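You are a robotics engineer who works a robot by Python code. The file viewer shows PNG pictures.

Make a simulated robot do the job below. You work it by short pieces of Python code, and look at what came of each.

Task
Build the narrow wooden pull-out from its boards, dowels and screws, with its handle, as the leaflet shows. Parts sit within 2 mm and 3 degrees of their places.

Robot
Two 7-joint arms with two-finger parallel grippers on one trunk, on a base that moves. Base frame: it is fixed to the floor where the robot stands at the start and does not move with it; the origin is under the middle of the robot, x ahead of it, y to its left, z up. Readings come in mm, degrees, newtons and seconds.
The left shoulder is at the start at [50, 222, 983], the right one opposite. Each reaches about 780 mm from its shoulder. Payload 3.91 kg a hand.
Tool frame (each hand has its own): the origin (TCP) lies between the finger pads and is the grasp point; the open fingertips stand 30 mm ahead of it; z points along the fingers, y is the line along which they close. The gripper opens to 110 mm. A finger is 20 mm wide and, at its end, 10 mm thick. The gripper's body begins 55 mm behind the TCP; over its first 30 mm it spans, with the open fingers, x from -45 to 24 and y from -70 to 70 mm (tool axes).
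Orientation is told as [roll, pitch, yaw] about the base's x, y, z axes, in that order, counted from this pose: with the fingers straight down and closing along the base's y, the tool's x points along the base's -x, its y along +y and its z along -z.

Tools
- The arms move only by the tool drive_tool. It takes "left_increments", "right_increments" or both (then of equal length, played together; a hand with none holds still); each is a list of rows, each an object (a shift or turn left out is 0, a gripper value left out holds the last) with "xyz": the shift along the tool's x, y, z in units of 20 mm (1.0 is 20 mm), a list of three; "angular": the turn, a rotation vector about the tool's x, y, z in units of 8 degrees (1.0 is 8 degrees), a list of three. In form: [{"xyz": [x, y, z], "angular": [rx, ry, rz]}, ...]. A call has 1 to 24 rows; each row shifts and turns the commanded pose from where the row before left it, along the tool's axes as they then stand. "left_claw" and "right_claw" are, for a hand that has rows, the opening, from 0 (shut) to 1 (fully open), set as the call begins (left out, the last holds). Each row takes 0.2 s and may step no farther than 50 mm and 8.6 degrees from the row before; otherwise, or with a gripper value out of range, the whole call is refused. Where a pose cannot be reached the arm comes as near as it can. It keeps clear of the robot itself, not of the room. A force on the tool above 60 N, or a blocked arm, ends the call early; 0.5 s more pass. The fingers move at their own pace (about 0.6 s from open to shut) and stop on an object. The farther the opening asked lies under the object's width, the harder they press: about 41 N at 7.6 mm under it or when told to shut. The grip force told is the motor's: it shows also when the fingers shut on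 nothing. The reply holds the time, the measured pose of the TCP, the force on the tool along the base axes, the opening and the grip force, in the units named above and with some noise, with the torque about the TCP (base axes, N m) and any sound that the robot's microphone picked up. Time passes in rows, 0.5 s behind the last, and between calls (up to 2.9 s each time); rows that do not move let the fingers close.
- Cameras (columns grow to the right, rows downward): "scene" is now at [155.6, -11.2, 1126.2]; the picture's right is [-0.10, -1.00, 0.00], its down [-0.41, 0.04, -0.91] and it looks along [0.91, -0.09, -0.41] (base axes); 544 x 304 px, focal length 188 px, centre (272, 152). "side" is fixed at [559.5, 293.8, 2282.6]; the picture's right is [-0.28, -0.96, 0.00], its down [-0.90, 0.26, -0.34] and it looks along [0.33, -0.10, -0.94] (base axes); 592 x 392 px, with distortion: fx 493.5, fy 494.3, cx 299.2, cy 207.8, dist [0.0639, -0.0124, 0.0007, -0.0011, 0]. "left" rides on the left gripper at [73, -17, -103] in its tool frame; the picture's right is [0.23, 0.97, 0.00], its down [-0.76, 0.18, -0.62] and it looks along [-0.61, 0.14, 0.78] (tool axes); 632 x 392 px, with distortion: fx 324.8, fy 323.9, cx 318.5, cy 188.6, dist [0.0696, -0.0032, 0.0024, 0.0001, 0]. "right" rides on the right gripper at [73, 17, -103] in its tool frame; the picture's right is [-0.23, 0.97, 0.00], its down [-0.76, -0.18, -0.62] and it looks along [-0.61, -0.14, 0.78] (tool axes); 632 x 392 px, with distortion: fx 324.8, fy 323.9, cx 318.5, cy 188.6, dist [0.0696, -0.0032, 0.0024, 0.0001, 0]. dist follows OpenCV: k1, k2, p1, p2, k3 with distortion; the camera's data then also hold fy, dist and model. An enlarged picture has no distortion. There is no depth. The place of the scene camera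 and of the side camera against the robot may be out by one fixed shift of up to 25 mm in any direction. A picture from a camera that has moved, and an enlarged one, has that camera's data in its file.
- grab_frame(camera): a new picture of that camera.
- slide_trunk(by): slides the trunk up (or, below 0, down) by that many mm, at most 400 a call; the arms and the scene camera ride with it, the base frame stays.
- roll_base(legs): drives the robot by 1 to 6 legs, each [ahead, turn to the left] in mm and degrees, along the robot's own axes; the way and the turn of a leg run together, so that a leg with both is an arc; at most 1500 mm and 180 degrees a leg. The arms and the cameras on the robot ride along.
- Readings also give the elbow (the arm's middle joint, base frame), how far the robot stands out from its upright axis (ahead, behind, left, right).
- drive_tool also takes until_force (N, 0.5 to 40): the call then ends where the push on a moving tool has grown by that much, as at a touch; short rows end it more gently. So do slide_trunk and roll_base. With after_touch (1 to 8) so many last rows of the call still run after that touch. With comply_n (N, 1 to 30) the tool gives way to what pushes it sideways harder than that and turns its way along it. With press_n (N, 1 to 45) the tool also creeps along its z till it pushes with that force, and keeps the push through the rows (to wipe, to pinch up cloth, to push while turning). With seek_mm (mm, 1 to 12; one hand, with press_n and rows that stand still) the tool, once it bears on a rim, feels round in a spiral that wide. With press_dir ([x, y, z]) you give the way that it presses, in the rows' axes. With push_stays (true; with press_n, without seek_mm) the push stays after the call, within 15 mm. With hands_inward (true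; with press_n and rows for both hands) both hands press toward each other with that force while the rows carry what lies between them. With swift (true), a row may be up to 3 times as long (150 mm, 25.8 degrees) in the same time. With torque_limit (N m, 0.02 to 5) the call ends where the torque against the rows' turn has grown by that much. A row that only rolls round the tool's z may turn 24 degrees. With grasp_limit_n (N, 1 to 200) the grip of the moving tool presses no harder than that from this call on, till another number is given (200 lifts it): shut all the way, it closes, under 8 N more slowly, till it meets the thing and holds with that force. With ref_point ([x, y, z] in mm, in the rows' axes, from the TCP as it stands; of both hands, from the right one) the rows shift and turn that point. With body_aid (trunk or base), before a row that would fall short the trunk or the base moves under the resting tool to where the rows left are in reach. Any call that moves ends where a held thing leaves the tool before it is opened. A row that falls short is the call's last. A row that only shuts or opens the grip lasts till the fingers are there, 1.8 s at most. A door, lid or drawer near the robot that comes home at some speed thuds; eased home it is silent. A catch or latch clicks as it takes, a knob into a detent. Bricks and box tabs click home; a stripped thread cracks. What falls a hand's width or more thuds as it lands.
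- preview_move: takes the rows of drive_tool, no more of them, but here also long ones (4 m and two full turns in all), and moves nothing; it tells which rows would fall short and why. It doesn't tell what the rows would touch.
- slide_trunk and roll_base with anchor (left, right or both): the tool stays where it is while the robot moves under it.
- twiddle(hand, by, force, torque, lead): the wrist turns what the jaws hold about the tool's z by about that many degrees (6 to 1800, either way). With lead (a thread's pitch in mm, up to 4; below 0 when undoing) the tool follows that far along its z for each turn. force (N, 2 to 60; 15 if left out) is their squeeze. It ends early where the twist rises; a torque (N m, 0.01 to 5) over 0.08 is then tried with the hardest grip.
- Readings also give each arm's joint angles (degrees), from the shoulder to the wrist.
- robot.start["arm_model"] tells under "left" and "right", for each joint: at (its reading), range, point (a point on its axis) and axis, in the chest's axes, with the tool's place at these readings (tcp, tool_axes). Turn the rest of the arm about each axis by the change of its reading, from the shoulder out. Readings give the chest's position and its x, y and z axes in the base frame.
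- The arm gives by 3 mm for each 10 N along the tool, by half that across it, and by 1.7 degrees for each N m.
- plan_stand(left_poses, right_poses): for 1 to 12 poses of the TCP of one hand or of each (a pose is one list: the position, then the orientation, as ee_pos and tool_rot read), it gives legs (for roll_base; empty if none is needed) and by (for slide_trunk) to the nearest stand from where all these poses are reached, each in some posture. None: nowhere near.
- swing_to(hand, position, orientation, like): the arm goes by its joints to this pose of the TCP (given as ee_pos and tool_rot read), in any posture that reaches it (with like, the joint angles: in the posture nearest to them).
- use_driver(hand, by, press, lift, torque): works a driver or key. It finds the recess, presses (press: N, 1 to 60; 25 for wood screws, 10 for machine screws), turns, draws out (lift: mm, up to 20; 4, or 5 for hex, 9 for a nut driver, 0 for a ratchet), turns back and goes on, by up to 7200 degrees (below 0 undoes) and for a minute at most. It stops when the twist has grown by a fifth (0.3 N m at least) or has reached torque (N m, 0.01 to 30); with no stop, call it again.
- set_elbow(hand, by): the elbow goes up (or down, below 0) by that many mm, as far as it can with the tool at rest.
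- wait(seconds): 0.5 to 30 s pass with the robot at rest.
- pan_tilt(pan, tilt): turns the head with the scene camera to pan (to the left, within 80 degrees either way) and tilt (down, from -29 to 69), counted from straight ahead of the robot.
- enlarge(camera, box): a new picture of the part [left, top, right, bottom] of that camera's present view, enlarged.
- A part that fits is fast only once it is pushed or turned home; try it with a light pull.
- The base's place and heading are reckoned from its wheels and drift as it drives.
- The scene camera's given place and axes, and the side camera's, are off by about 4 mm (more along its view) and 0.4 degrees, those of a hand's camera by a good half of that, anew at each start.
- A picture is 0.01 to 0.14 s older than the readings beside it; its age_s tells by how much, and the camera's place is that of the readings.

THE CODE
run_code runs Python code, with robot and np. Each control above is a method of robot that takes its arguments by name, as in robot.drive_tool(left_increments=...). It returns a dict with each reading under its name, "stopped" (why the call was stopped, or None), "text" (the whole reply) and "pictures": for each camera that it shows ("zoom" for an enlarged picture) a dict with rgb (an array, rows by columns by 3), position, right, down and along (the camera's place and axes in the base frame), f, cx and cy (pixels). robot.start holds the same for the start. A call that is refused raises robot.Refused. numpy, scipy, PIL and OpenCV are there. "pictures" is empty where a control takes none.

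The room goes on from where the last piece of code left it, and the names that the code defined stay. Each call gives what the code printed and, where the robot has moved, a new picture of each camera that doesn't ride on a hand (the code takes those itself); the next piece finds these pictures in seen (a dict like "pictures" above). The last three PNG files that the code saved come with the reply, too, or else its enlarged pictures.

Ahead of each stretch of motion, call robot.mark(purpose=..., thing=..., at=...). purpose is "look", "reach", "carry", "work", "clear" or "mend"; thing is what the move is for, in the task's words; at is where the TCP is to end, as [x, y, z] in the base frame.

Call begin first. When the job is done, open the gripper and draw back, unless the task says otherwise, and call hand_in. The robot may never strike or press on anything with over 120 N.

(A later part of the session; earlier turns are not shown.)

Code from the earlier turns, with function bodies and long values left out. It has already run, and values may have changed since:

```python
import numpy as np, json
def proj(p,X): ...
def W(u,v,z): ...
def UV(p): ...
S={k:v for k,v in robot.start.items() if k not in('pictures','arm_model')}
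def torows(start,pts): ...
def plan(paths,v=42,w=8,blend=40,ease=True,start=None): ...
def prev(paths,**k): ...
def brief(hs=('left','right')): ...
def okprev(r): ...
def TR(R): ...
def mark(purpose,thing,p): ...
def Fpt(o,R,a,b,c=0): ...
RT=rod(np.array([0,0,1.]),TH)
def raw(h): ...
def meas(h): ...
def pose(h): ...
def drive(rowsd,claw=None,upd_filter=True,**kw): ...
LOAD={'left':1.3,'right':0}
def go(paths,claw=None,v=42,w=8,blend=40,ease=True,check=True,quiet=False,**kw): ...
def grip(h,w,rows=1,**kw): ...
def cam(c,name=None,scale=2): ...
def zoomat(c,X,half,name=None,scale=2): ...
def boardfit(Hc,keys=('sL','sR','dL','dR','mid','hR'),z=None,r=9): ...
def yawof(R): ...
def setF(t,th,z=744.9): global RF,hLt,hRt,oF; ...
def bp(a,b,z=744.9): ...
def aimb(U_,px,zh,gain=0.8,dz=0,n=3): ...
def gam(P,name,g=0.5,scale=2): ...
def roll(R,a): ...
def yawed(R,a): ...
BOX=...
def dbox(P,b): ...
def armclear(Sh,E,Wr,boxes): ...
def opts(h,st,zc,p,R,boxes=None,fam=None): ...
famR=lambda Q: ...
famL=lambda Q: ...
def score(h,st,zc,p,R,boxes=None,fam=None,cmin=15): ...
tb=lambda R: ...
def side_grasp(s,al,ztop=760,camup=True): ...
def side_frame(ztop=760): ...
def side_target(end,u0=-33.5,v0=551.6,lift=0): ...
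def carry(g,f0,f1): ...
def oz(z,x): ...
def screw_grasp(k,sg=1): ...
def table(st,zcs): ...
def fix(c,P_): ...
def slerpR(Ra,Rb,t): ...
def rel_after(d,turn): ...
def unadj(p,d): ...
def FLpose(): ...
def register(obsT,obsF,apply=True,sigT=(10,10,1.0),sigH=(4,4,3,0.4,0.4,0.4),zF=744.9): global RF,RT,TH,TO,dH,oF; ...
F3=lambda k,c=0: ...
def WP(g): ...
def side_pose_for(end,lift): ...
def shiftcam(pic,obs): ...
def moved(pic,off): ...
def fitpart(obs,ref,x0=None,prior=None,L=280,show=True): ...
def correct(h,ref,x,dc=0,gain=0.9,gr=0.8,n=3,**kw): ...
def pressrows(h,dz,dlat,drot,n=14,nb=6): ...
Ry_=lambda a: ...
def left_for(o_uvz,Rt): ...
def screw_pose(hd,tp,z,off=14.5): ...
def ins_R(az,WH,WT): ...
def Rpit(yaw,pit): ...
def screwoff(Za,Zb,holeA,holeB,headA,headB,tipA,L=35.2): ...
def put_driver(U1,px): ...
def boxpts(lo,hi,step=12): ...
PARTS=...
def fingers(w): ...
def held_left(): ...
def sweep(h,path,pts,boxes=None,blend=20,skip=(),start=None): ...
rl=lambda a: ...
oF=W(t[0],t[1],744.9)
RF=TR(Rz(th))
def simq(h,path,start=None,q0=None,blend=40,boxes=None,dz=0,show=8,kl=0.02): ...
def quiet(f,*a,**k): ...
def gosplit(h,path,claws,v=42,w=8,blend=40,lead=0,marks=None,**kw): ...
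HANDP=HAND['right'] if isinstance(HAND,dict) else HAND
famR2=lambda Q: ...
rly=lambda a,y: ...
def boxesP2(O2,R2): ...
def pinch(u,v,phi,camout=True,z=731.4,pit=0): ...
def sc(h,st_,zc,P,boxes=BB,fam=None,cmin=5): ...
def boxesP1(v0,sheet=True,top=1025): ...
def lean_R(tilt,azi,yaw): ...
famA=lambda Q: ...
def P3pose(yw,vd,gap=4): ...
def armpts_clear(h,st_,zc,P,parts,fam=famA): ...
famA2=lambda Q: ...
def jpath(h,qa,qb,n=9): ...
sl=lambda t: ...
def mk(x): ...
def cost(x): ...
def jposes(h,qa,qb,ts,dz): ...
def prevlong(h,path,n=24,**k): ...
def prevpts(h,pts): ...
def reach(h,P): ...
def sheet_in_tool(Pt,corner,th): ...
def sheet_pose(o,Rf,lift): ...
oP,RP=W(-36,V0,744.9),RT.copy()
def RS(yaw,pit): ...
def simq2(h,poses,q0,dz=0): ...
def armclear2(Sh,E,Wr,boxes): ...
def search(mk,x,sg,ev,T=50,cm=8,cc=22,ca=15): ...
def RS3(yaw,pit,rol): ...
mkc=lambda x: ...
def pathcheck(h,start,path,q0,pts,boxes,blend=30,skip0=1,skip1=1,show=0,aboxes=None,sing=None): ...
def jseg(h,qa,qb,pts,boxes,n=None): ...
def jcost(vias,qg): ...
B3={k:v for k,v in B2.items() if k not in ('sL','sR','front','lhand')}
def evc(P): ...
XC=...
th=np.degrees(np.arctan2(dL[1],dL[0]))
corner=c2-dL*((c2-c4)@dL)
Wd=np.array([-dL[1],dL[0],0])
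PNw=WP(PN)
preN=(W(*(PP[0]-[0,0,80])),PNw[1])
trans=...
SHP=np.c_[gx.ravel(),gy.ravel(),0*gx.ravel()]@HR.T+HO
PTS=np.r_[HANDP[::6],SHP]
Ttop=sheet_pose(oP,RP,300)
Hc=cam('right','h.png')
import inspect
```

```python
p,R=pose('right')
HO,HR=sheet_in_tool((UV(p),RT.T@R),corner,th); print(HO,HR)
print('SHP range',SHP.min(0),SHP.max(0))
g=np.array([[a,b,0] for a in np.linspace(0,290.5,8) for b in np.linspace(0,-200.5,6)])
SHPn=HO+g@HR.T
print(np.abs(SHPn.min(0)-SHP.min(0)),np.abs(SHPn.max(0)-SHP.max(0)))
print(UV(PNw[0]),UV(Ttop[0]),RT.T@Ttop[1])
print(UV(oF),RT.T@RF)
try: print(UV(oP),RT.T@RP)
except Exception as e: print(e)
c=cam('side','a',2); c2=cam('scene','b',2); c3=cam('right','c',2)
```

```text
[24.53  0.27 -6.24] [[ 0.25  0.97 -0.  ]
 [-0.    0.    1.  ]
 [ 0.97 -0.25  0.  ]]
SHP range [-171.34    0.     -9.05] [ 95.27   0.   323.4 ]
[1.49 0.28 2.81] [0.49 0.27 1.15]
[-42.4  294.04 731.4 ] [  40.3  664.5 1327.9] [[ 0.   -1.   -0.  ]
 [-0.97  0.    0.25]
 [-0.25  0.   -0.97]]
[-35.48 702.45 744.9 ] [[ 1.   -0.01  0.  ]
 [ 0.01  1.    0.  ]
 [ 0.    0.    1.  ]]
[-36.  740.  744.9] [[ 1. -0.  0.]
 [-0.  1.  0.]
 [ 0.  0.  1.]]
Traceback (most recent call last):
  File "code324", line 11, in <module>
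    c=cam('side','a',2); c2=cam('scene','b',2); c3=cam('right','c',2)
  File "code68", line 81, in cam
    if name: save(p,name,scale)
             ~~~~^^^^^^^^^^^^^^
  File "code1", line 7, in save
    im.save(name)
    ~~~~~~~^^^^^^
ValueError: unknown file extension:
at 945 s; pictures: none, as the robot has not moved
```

```python
c=cam('side','a.png',2); c2=cam('scene','b.png',2); c3=cam('right','c.png',2)
HANDPTS=PTS[len(SHP):] if np.allclose(PTS[:len(SHP)],SHP) else PTS[:-len(SHP)]
print(HANDPTS.shape)
SHP=SHPn; PTS=np.r_[SHP,HANDPTS]; PNw=pose('right'); Ttop=sheet_pose(oP,RP,300)
path=mkc(XC)
m=pathcheck('right',PNw,path,S['right_joint angles'],PTS,B3,show=14,skip0=3)
print(prev({'right':path})['text'][:400])
```

```text
(69, 3)
   [-42. 291. 753.] [ -43.   50.  -77.   90. -125. -104. -134.] E [111. 147. 965.] 11
   [-33. 326. 800.] [ -43.   62.  -77.  106. -129.  -96. -141.] E [ 161.  166. 1001.] 19
   [-14. 407. 829.] [ -33.   80.  -73.  121. -130.  -76. -139.] E [ 218.  217. 1056.] 23
   [-34. 468. 824.] [ -23.   79.  -68.  123. -134.  -58. -128.] E [ 222.  229. 1049.] 21
   [-67. 548. 814.] [  -4.   70.  -67.  120. -150.  -38. -101.] E [ 216.  255. 1002.] 14
   [-77. 606. 842.] [  12.   71.  -68.  129. -153.  -14.  -87.] E [ 228.  284. 1008.] 11
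   [-83. 660. 878.] [  56.   68.  -95.  134. -148.    8.  -72.] E [ 249.  358. 1045.] 10
   [-86. 722. 936.] [ 100.   52. -114.  129. -106.   26.  -84.] E [ 238.  458. 1146.] 15
   [ -73.  721. 1000.] [ 116.   49. -111.  127.  -83.   42.  -98.] E [ 226.  458. 1204.] 17
   [ -58.  719. 1064.] [ 126.   44. -106.  121.  -70.   61. -108.] E [ 207.  460. 1247.] 23
   [ -40.  716. 1150.] [ 136.   35. -102.  107.  -61.   83. -120.] E [ 170.  466. 1298.] 32
   [ -21.  709. 1212.] [ 141.   32. -100.   98.  -59.   96. -131.] E [ 151.  459. 1322.] 19
   [  14.  684. 1288.] [ 146.   35.  -98.   86.  -54.  106. -143.] E [ 154.  433. 1331.] 9
   [  41.  665. 1345.] [ 160.   31. -114.   73.  -43.  109. -159.] E [ 124.  396. 1364.] 6
{'table': 15, 'block': 15, 'yellow': 40, 'trunk': 14} arm 36 margin 6 n 45
every row is in reach
at 949 s; pictures: scene, side, a.png, b.png, c.png
```

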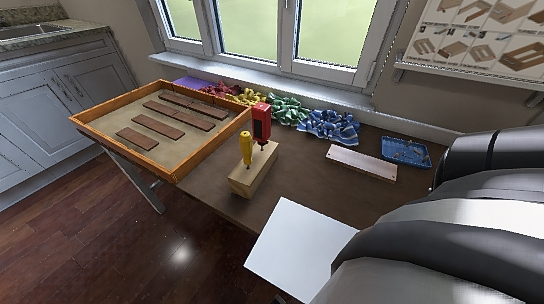

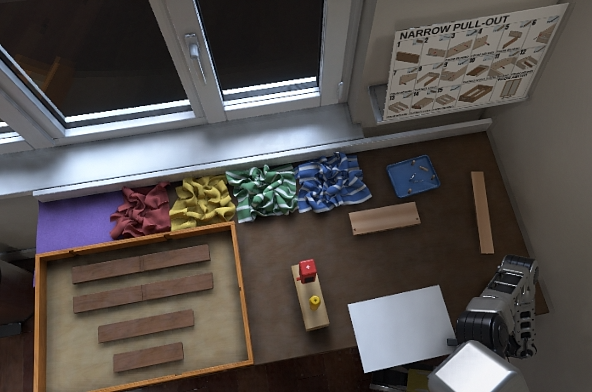

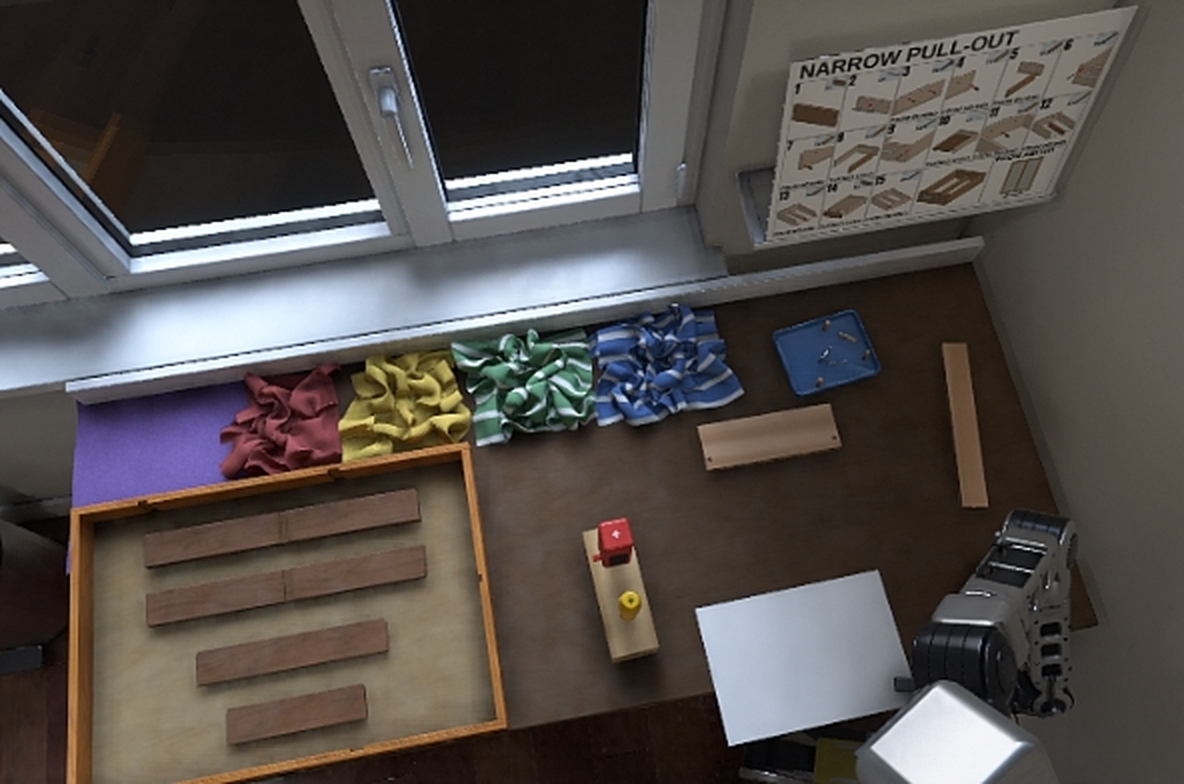

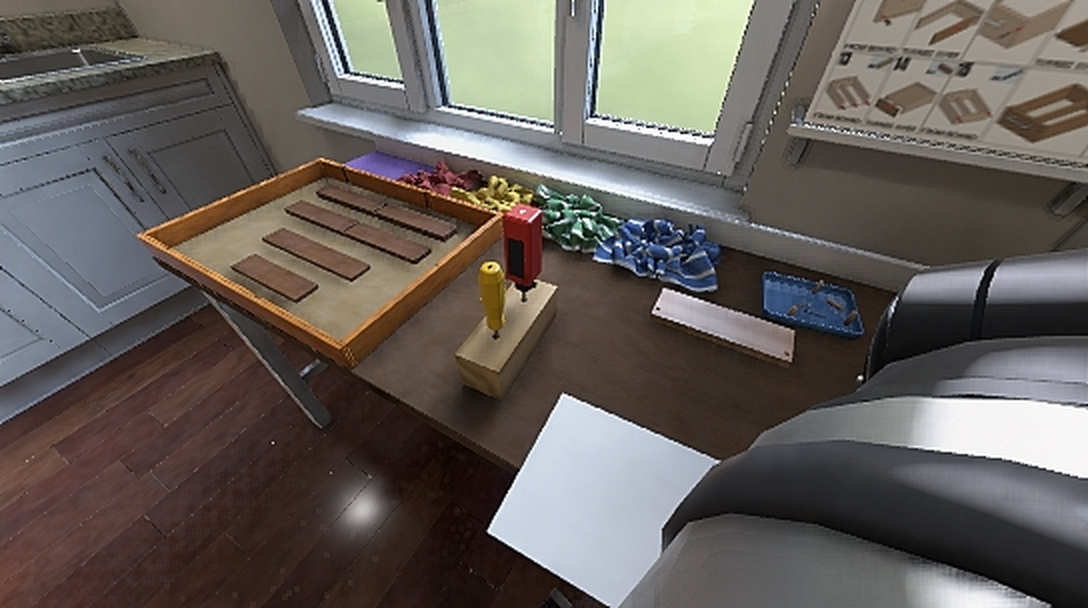

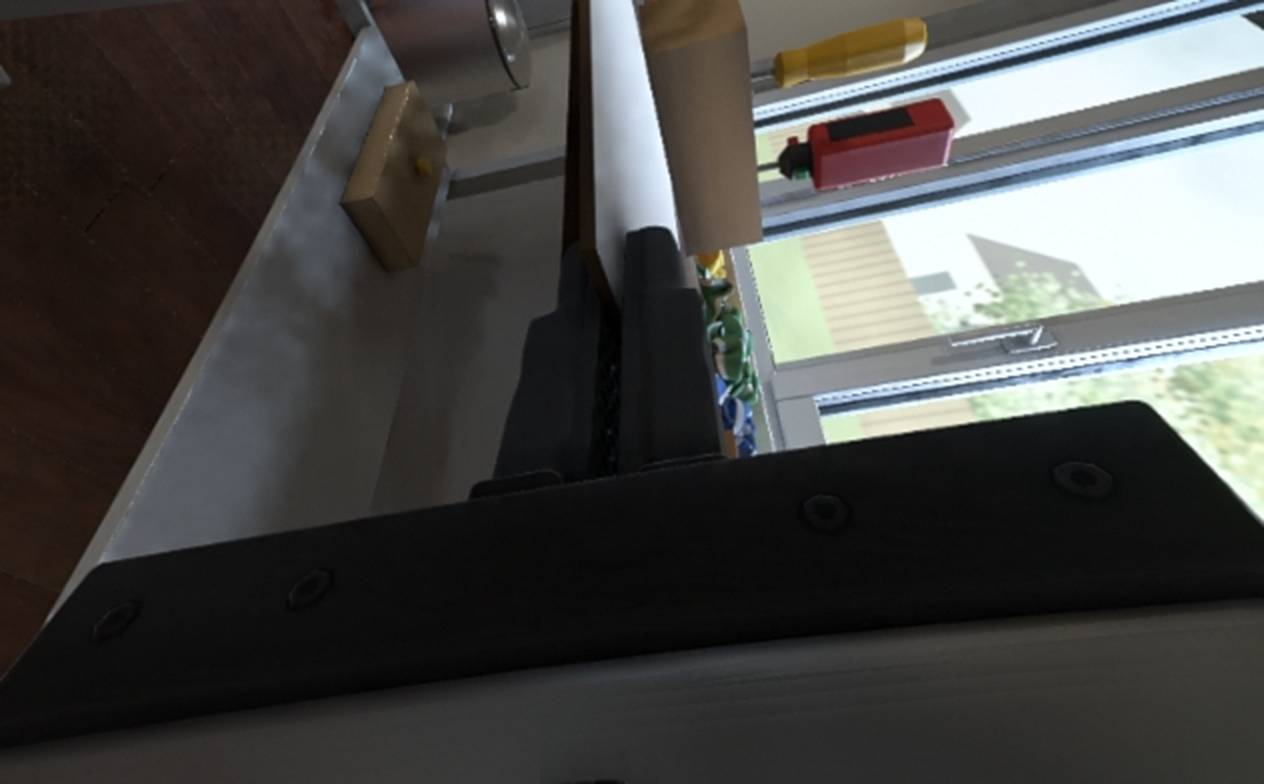

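```python
mark('carry','bottom sheet',Ttop[0]+[0,0,14])
LOAD['right']=1.5
go({'right':[path[0]]},v=18,ease=True)
def sheetc(h='right'):
    p,R=pose(h); return [p+R@(HO+HR@np.array(x)) for x in [(0,0,0),(290.5,0,0),(290.5,-200.5,0),(0,-200.5,0)]]
def drawpts(pic,Xs,name,scale=2,close=True,col=(255,0,0)):
    from PIL import Image,ImageDraw
    im=Image.fromarray(pic['rgb']).resize((pic['rgb'].shape[1]*scale,pic['rgb'].shape[0]*scale),Image.BICUBIC); d=ImageDraw.Draw(im)
    for X in Xs:
        u,v=proj(pic,X)*scale; d.ellipse([u-3,v-3,u+3,v+3],outline=col)
    im.save(name)
Cs=sheetc(); print([UV(x).round(1) for x in Cs])
drawpts(cam('side'),Cs,'a.png'); drawpts(cam('scene'),Cs,'b.png'); drawpts(cam('right'),Cs,'c.png')
```

```text
right: uvz [-42.49 292.32 785.6 ] z_ax [ 0.21  0.98 -0.01] x_ax [-0.98  0.21  0.  ] F [ 0.14 -0.49 -0.9 ] T [-0.22  0.14  0.04] w 2.6 g 41.3
    q [-46.3, 53.9, -76.7, 97.7, -126.5, -103.7, -137.9] elbow [129.33 143.43 984.  ]
[array([-67.8, 291.3, 785.9]), array([-79.2, 581.6, 783.7]), array([121.1, 589.4, 782.8]), array([132.6, 299.2, 785. ])]
at 951 s; pictures: scene, side, a.png, b.png, c.png
```

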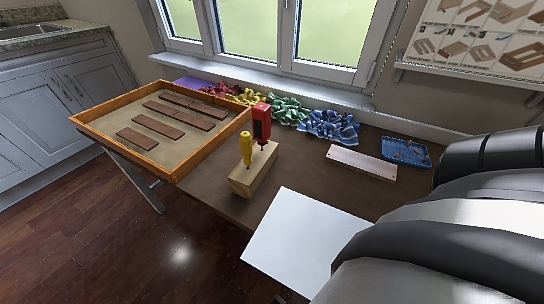

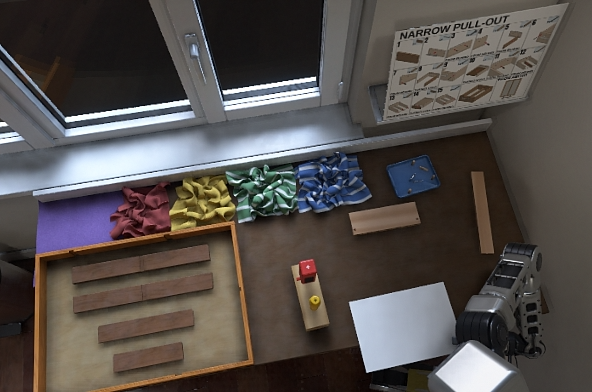

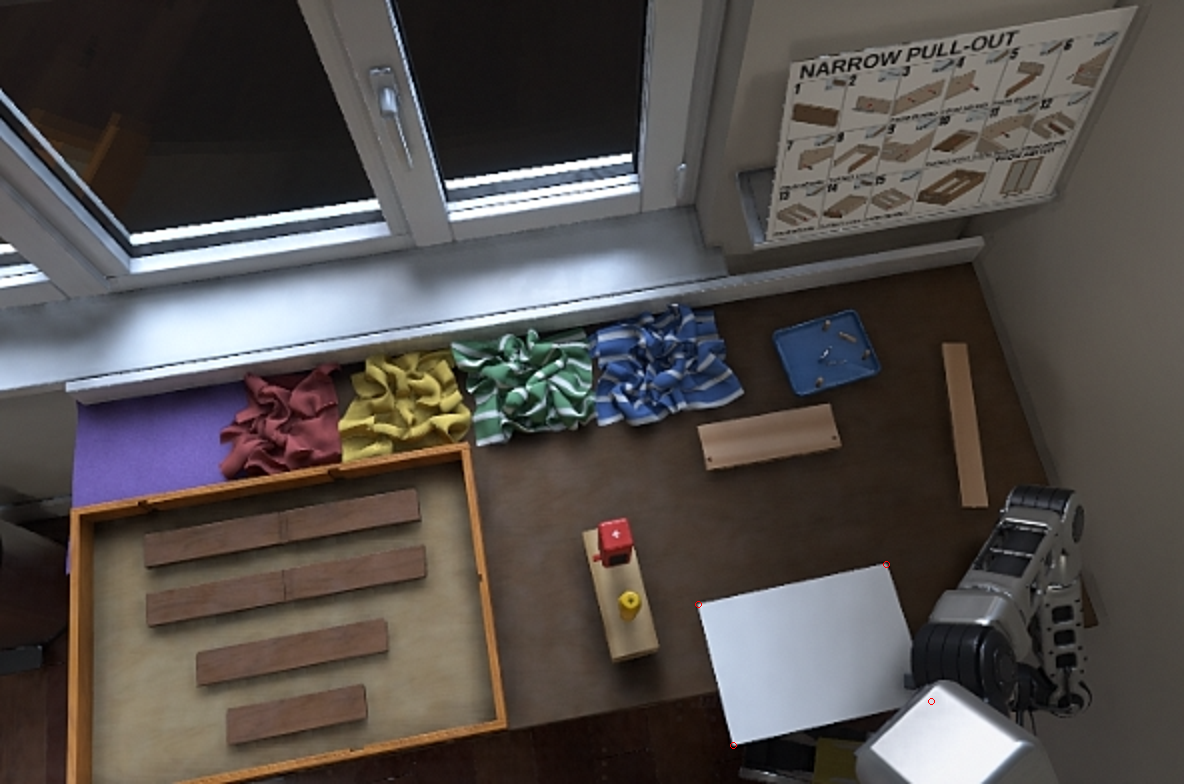

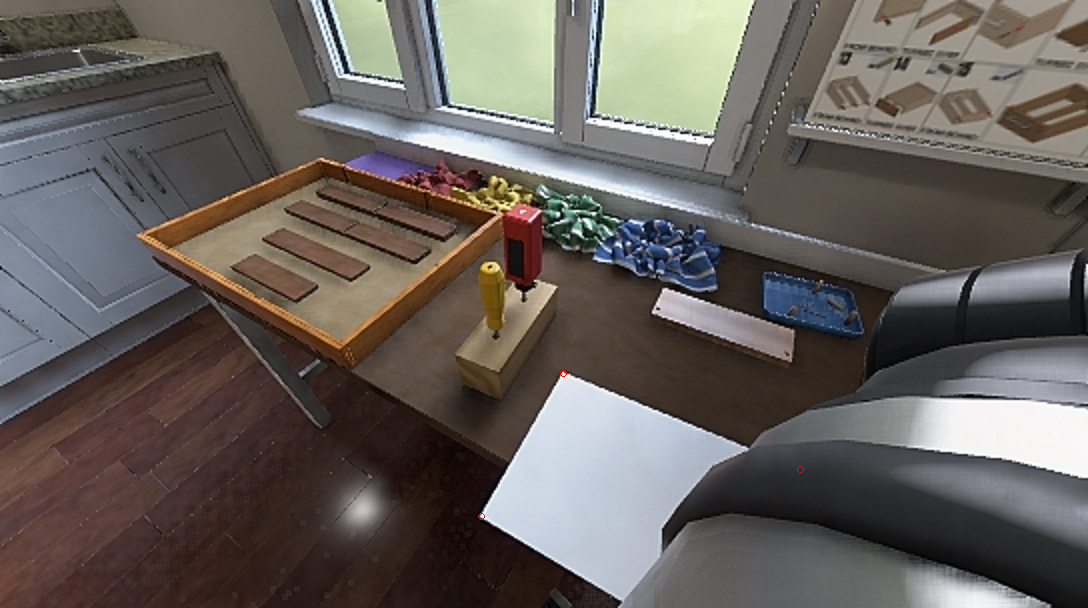

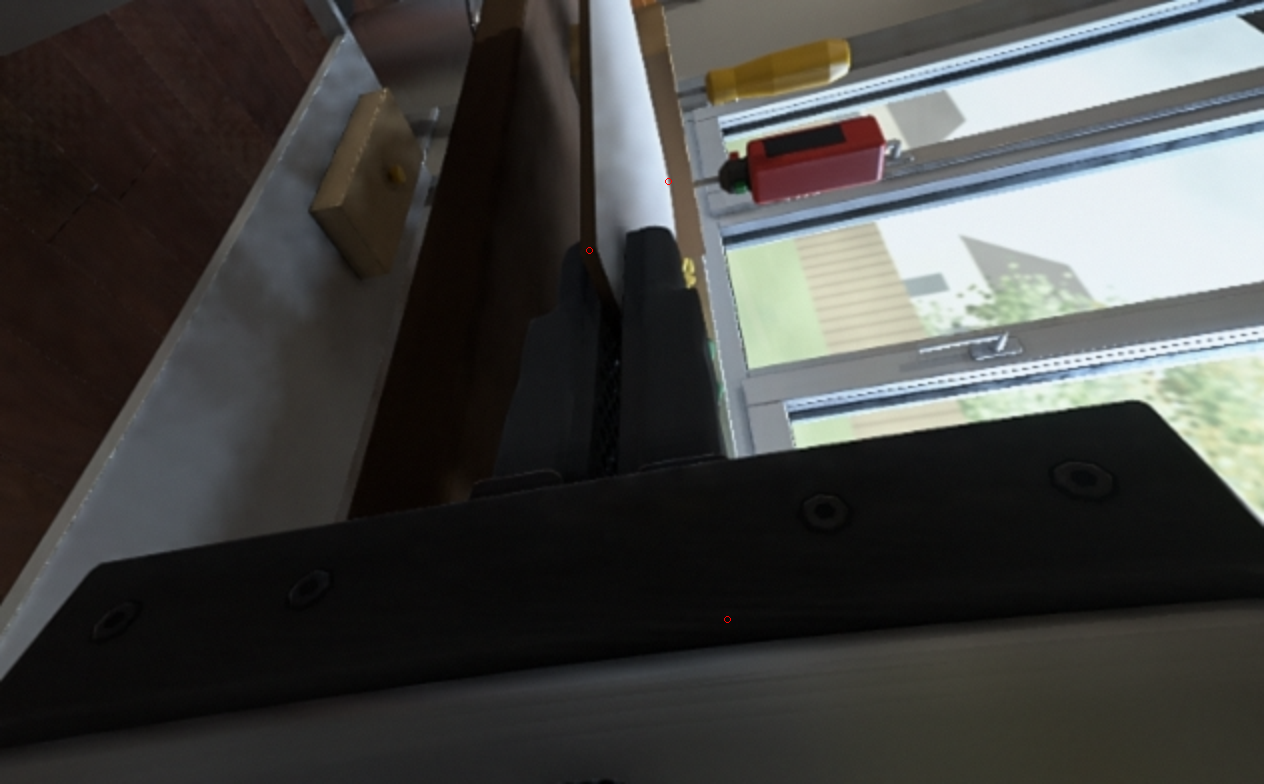

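```python
rows=plan({'right':path[1:]},v=32,w=6.5,blend=30)['right']; n=len(rows); print(n)
r=prev({'right':path[1:]},v=32,w=6.5,blend=30); print(r['text'][:200])
m=pathcheck('right',pose('right'),path[1:],S['right_joint angles'],PTS,B3,show=2,skip0=0)
assert okprev(r)
cuts=np.linspace(0,n,3 if n<=48 else 4).round().astype(int)
for a,b in zip(cuts[:-1],cuts[1:]):
    r=drive({'right':rows[a:b]}); brief(['right'])
    if r['stopped'] or 'out of reach' in r['text'] or S['right_grasp_force']<20: print(r['text']); break
Cs=sheetc(); print([UV(x).round(1) for x in Cs])
drawpts(cam('side'),Cs,'a.png'); drawpts(cam('scene'),Cs,'b.png'); drawpts(cam('right'),Cs,'c.png')
```

```text
32
every row is in reach
   [-37. 312. 793.] [ -45.   58.  -77.  102. -128.  -99. -140.] E [146. 156. 993.] 16
   [  41.  665. 1345.] [ 160.   31. -114.   73.  -43.  109. -159.] E [ 124.  396. 1364.] 6
{'table': 15, 'block': 9, 'yellow': 37, 'trunk': 7} arm 38 margin 6 n 43
right: uvz [-85.9  710.63 918.37] z_ax [-0.61  0.53 -0.59] x_ax [-0.6  -0.79 -0.09] F [-0.77 -0.37 -1.2 ] T [-0.15 -0.1   0.02] w 2.6 g 40.6
    q [64.8, 58.2, -82.3, 130.8, -112.2, 34.4, -92.6] elbow [ 241.98  413.71 1044.9 ]
right: uvz [  41.1   659.09 1347.23] z_ax [ 0.    0.26 -0.97] x_ax [ 0.   -0.97 -0.26] F [-0.47 -0.34 -2.  ] T [-0.08  0.01 -0.02] w 2.6 g 41.4
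    q [150.8, 34.2, -96.7, 73.7, -52.2, 115.2, -152.3] elbow [ 145.44  417.58 1343.7 ]
[array([  40.8,  633.8, 1347. ]), array([  41.6,  636.8, 1056.5]), array([  42. ,  837.2, 1058.6]), array([  41.2,  834.3, 1349.1])]
at 961 s; pictures: scene, side, a.png, b.png, c.png
```

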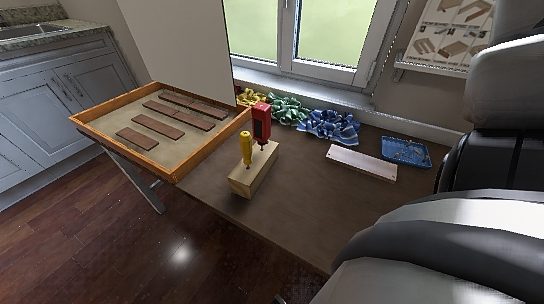

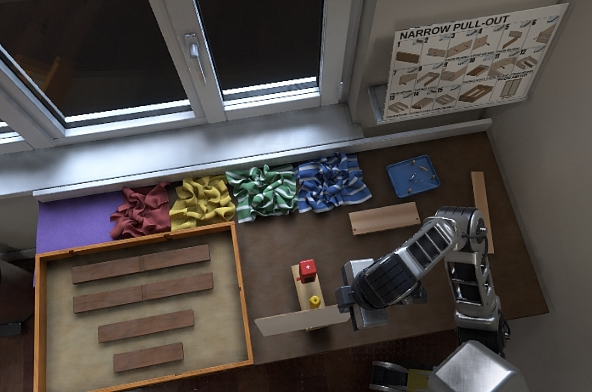

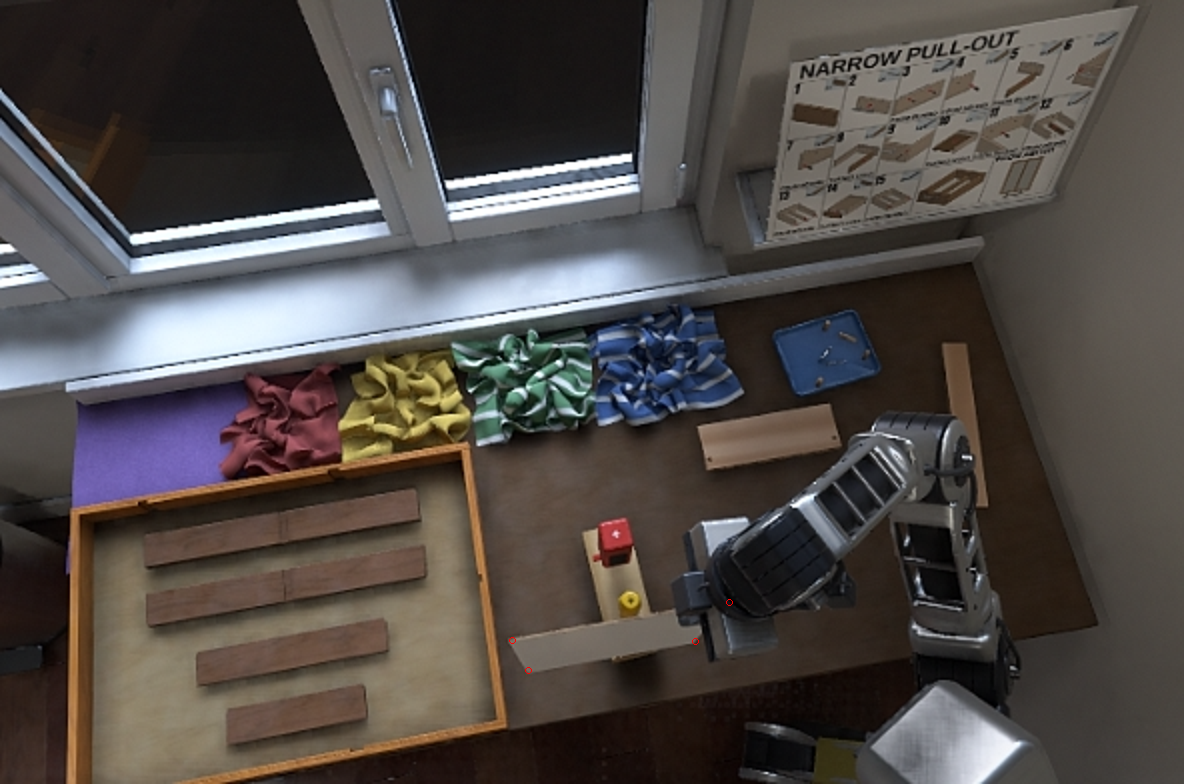

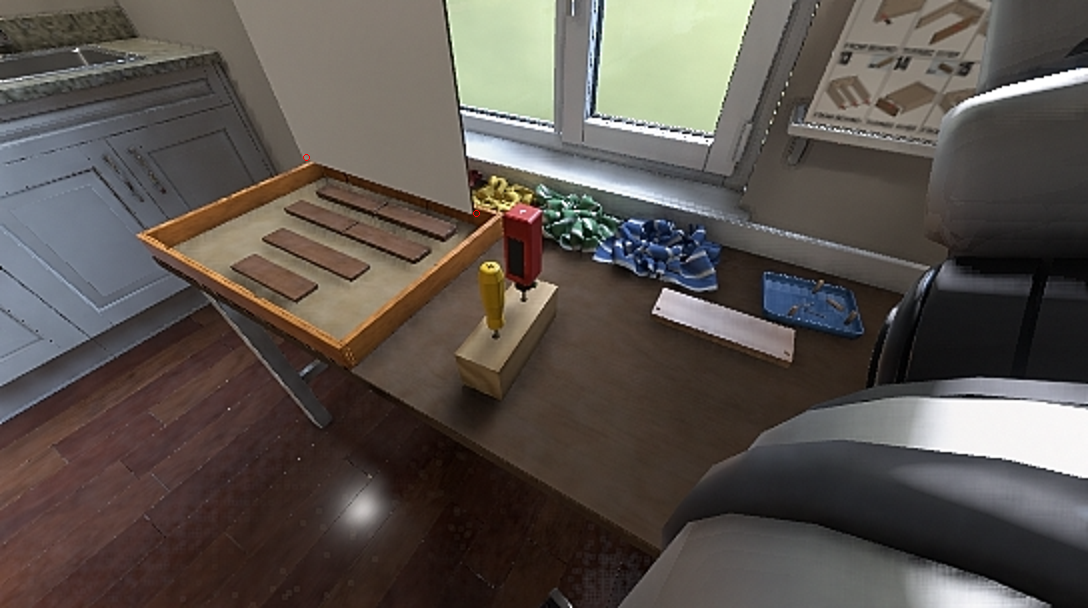

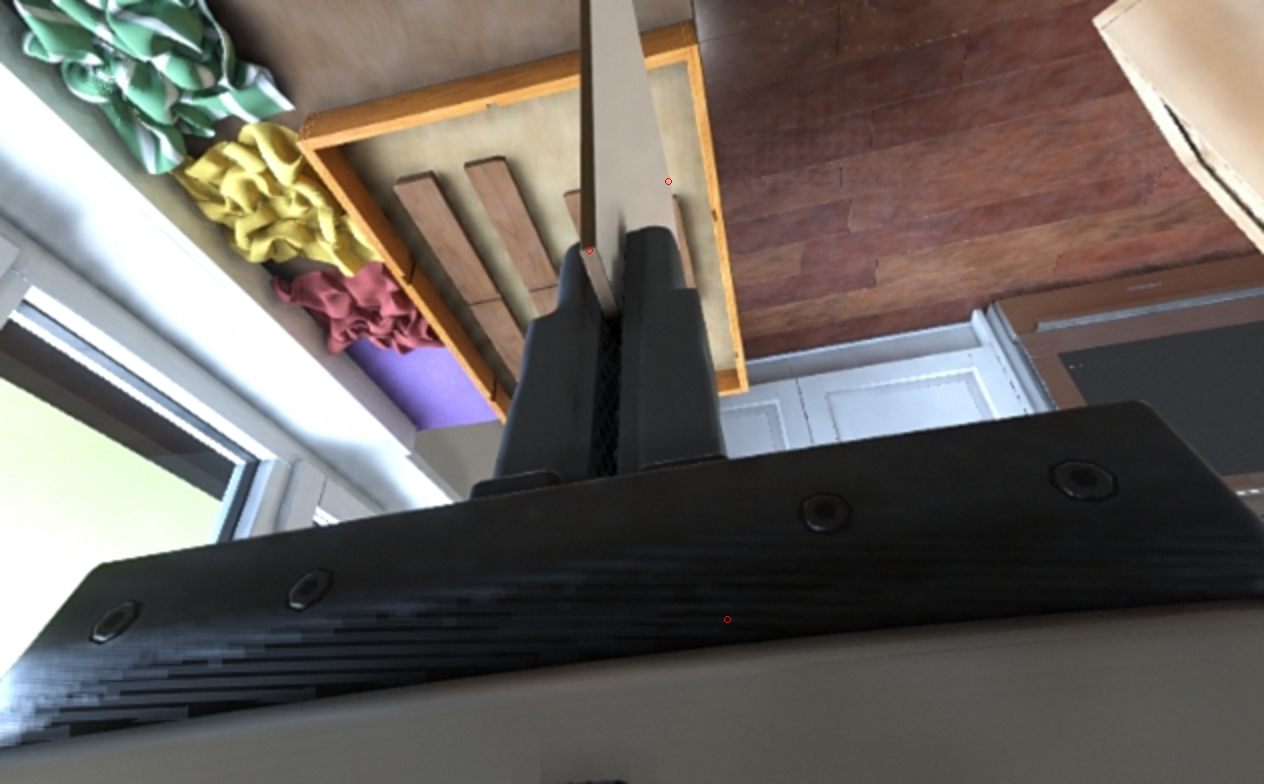

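```python
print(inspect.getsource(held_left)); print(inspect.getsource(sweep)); print(type(PARTS),[ (k,np.shape(v)) for k,v in PARTS.items()] if isinstance(PARTS,dict) else np.shape(PARTS))
V0=740
P1L=left_for([-36,V0,744.9],np.eye(3)); print(UV(P1L[0]),RT.T@P1L[1])
print(S['text'][:600])
```

```text
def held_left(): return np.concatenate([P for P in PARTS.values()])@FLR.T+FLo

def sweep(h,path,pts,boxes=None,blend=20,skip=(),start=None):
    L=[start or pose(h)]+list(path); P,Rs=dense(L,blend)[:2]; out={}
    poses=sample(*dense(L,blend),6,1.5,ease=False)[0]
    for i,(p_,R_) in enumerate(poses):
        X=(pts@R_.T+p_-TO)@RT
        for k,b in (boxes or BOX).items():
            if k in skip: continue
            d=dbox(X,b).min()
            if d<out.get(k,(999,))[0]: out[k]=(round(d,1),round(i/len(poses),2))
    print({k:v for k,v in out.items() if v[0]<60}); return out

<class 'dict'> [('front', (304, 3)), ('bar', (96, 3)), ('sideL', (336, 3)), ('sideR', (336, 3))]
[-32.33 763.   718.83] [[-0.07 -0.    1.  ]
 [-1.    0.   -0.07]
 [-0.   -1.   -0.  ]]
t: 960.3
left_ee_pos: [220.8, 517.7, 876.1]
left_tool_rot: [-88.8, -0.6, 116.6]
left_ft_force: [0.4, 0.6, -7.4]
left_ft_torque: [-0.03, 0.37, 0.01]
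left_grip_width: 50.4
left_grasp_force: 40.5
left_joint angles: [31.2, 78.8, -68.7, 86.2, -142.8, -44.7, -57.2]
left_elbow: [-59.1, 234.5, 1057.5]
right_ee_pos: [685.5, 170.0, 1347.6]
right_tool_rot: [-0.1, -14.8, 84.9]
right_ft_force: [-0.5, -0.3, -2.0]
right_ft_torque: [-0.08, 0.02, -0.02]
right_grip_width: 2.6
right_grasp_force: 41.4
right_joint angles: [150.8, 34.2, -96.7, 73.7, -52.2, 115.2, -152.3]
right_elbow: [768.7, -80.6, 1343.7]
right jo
at 961 s; pictures: none, as the robot has not moved
```

```python
pl,Rl=pose('left')
Rm=slerpR(Rl,P1L[1],0.75)
pathL=[(P1L[0]+RT@np.array([-170,50,28]),Rm),(P1L[0]+RT@np.array([-70,4,8]),P1L[1]),(P1L[0]+[0,0,4.5],P1L[1])]
BL=dict(BOX); BL['hang']=([38,630,1054],[45,840,1350])
for k in ('sL','sR','front','lhand','sh'): BL.pop(k,None)
print(BL.keys())
sweep('left',pathL,np.r_[held_left(),HANDP,fingers(50)],BL,blend=40)
simq('left',pathL,show=6,boxes={k:BL[k] for k in ('table','big')})
print(prev({'left':pathL})['text'][:200])
```

```text
dict_keys(['table', 'wall', 'shelf', 'backwall', 'block', 'yellow', 'red', 'big', 'door', 'back', 'redbar', 'sheet', 'hang'])
{'table': (np.float64(2.4), 0.99), 'block': (np.float64(13.1), 0.99), 'big': (np.float64(38.0), 0.87), 'hang': (np.float64(24.0), 0.96)}
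  [-449.  962.  874.] [  31.   78.  -69.   86. -143.  -45.  -58.] E [-707.  657. 1054.] clear 528 margin 21
  [-374.  916.  836.] [  31.   71.  -72.   90. -146.  -43.  -64.] E [-689.  668. 1021.] clear 505 margin 18
  [-292.  867.  793.] [  32.   60.  -78.   88. -150.  -41.  -68.] E [-653.  685.  979.] clear 433 margin 14
  [-217.  822.  755.] [  35.   47.  -84.   82. -153.  -40.  -70.] E [-603.  701.  942.] clear 358 margin 11
  [-126.  778.  732.] [  40.   32.  -92.   73. -154.  -40.  -70.] E [-528.  716.  915.] clear 268 margin 10
  [-32. 763. 723.] [  43.   15.  -96.   59. -151.  -39.  -70.] E [-440.  716.  903.] clear 174 margin 13
min clear 174 min margin 10
every row is in reach
at 963 s; pictures: scene, side
```

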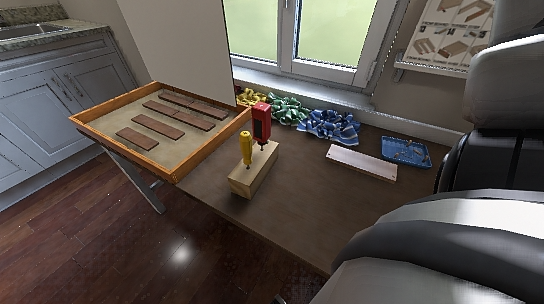

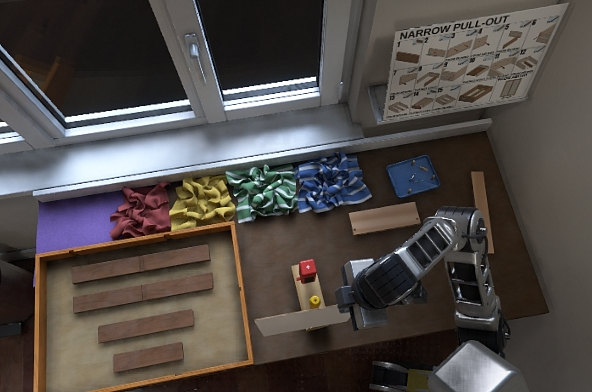

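```python
mark('carry','frame (front with sides)',P1L[0])
pathL=[(P1L[0]+RT@np.array([-170,50,28]),Rm),(P1L[0]+RT@np.array([-70,4,9]),P1L[1]),(P1L[0]+RT@np.array([-6,0,5.5]),P1L[1])]
go({'left':pathL},v=34,w=5)
o_,R_=FLpose(); print(UV(o_),RT.T@R_)
pts=[Fpt(o_,R_,a,b,c) for a in (-110,-95,95,110) for b in (12,86.9) for c in (280,)]+[Fpt(o_,R_,a,b,0) for a in (-110,110) for b in (0,86.9)]
drawpts(zoomat('side',W(20,740,950),70),pts,'a.png'); drawpts(cam('scene'),pts,'b.png')
```

```text
left: uvz [-37.45 762.35 724.33] z_ax [ 1.   -0.07 -0.01] x_ax [-0.07 -1.   -0.01] F [-0.63 -0.86 -7.3 ] T [ 0.17  0.32 -0.03] w 50.4 g 41.2
    q [46.4, 15.9, -102.9, 60.6, -140.3, -39.8, -76.0] elbow [-438.07  726.56  915.7 ]
[-40.77 739.16 750.28] [[ 1.   -0.    0.01]
 [ 0.    1.   -0.01]
 [-0.01  0.01  1.  ]]
at 968 s; pictures: scene, side, a.png, b.png
```

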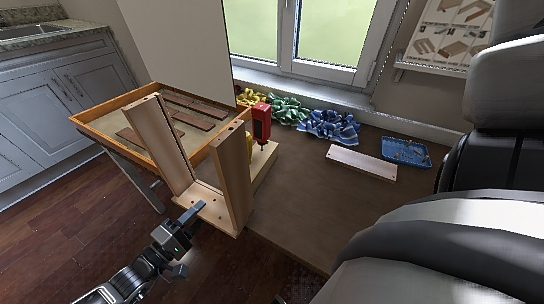

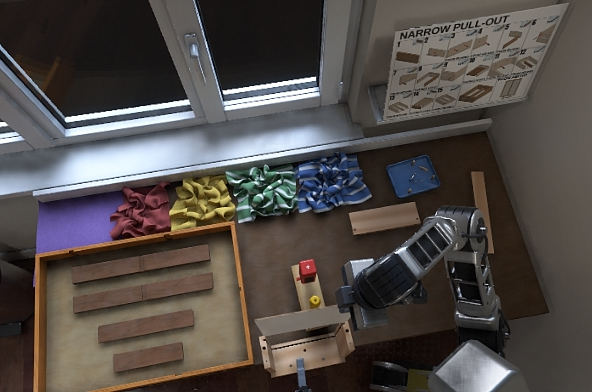

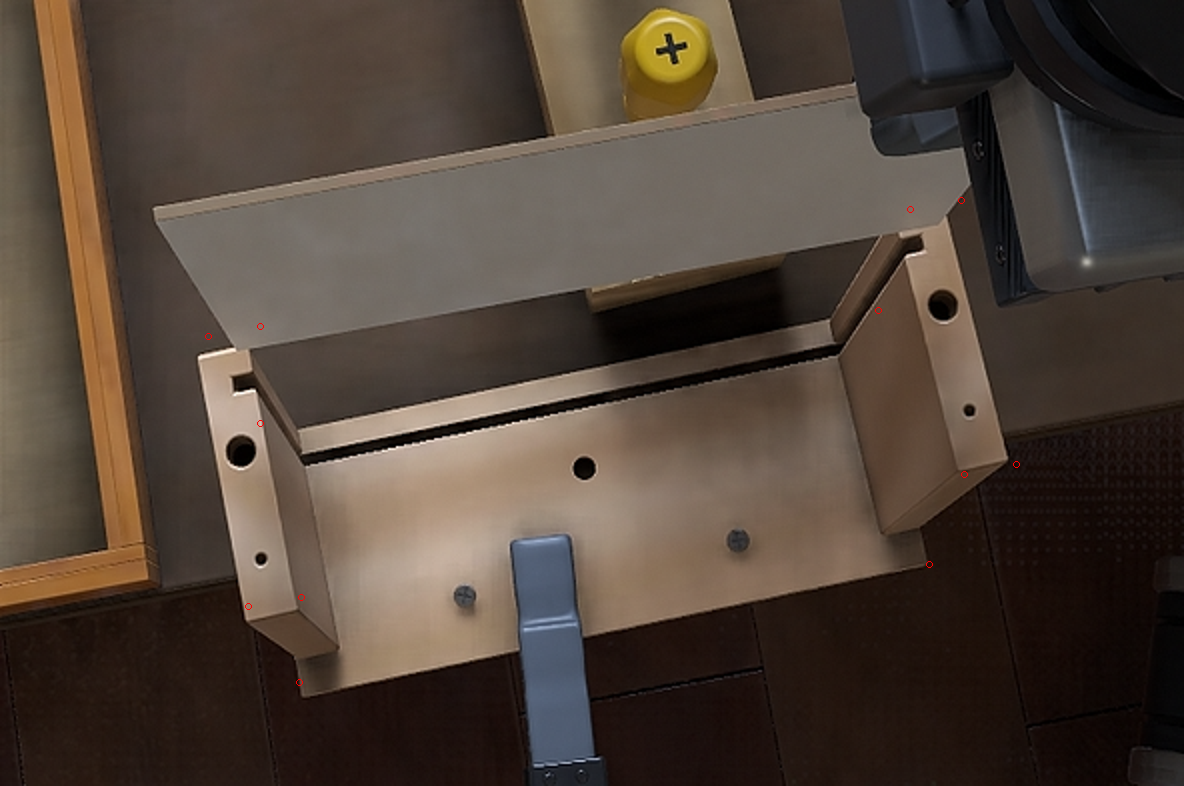

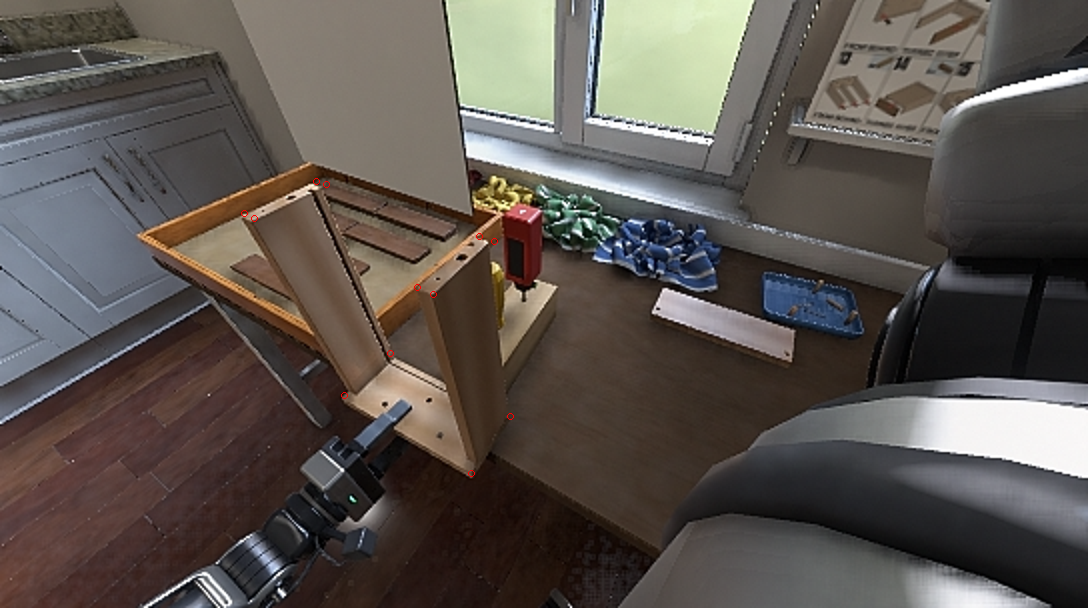

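```python
p,R=pose('left')
pts=[(p+RT@np.array([2.5,0.3,-1.0]),R),(p+RT@np.array([4.5,0.6,-2.5]),R)]+[(p+RT@np.array([4.5,0.6,-2.5-1.0*k]),R) for k in range(1,8)]
r=drive({'left':torows((p,R),pts)},until_force=7.5); brief(['left'])
o_,R_=FLpose(); print(UV(o_),(RT.T@R_).round(3))
```

```text
left: uvz [-32.95 762.95 714.83] z_ax [ 1.   -0.07 -0.01] x_ax [-0.07 -1.   -0.01] F [-2.09 -0.19  6.3 ] T [-0.01 -0.19  0.19] w 50.4 g 41.2
    q [45.7, 13.5, -103.2, 56.3, -140.7, -42.7, -74.8] elbow [-430.47  724.63  910.4 ]
[-36.27 739.76 740.78] [[ 1.   -0.    0.01]
 [ 0.    1.   -0.01]
 [-0.01  0.01  1.  ]]
at 972 s; pictures: scene, side
```

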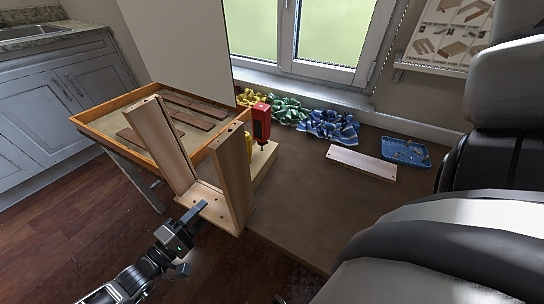

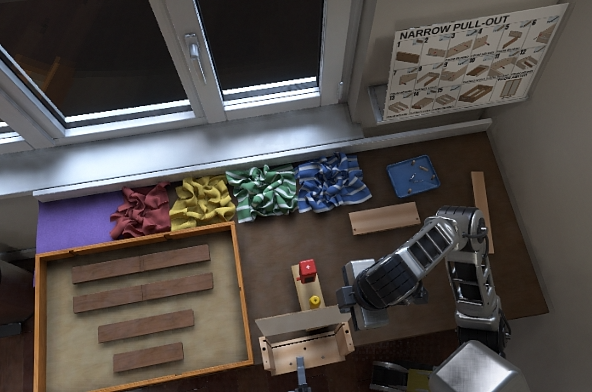

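```python
LOAD['left']=0
print(raw('left')[0]-pose('left')[0])
oF=W(-36.3,739.8,744.9); RF=TR(np.eye(3))
GL=Fpt(oF,RF,98,76.3,280); GR=Fpt(oF,RF,-98,76.3,280)
Z1=zoomat('side',W(15,740,980),58,'a.png')
Z2=zoomat('scene',GL+[0,0,12],45,'b.png'); Z3=zoomat('scene',GR+[0,0,12],45,'c.png')
```

```text
[ 0.34 -1.06  4.77]
at 975 s; pictures: a.png, b.png, c.png
```

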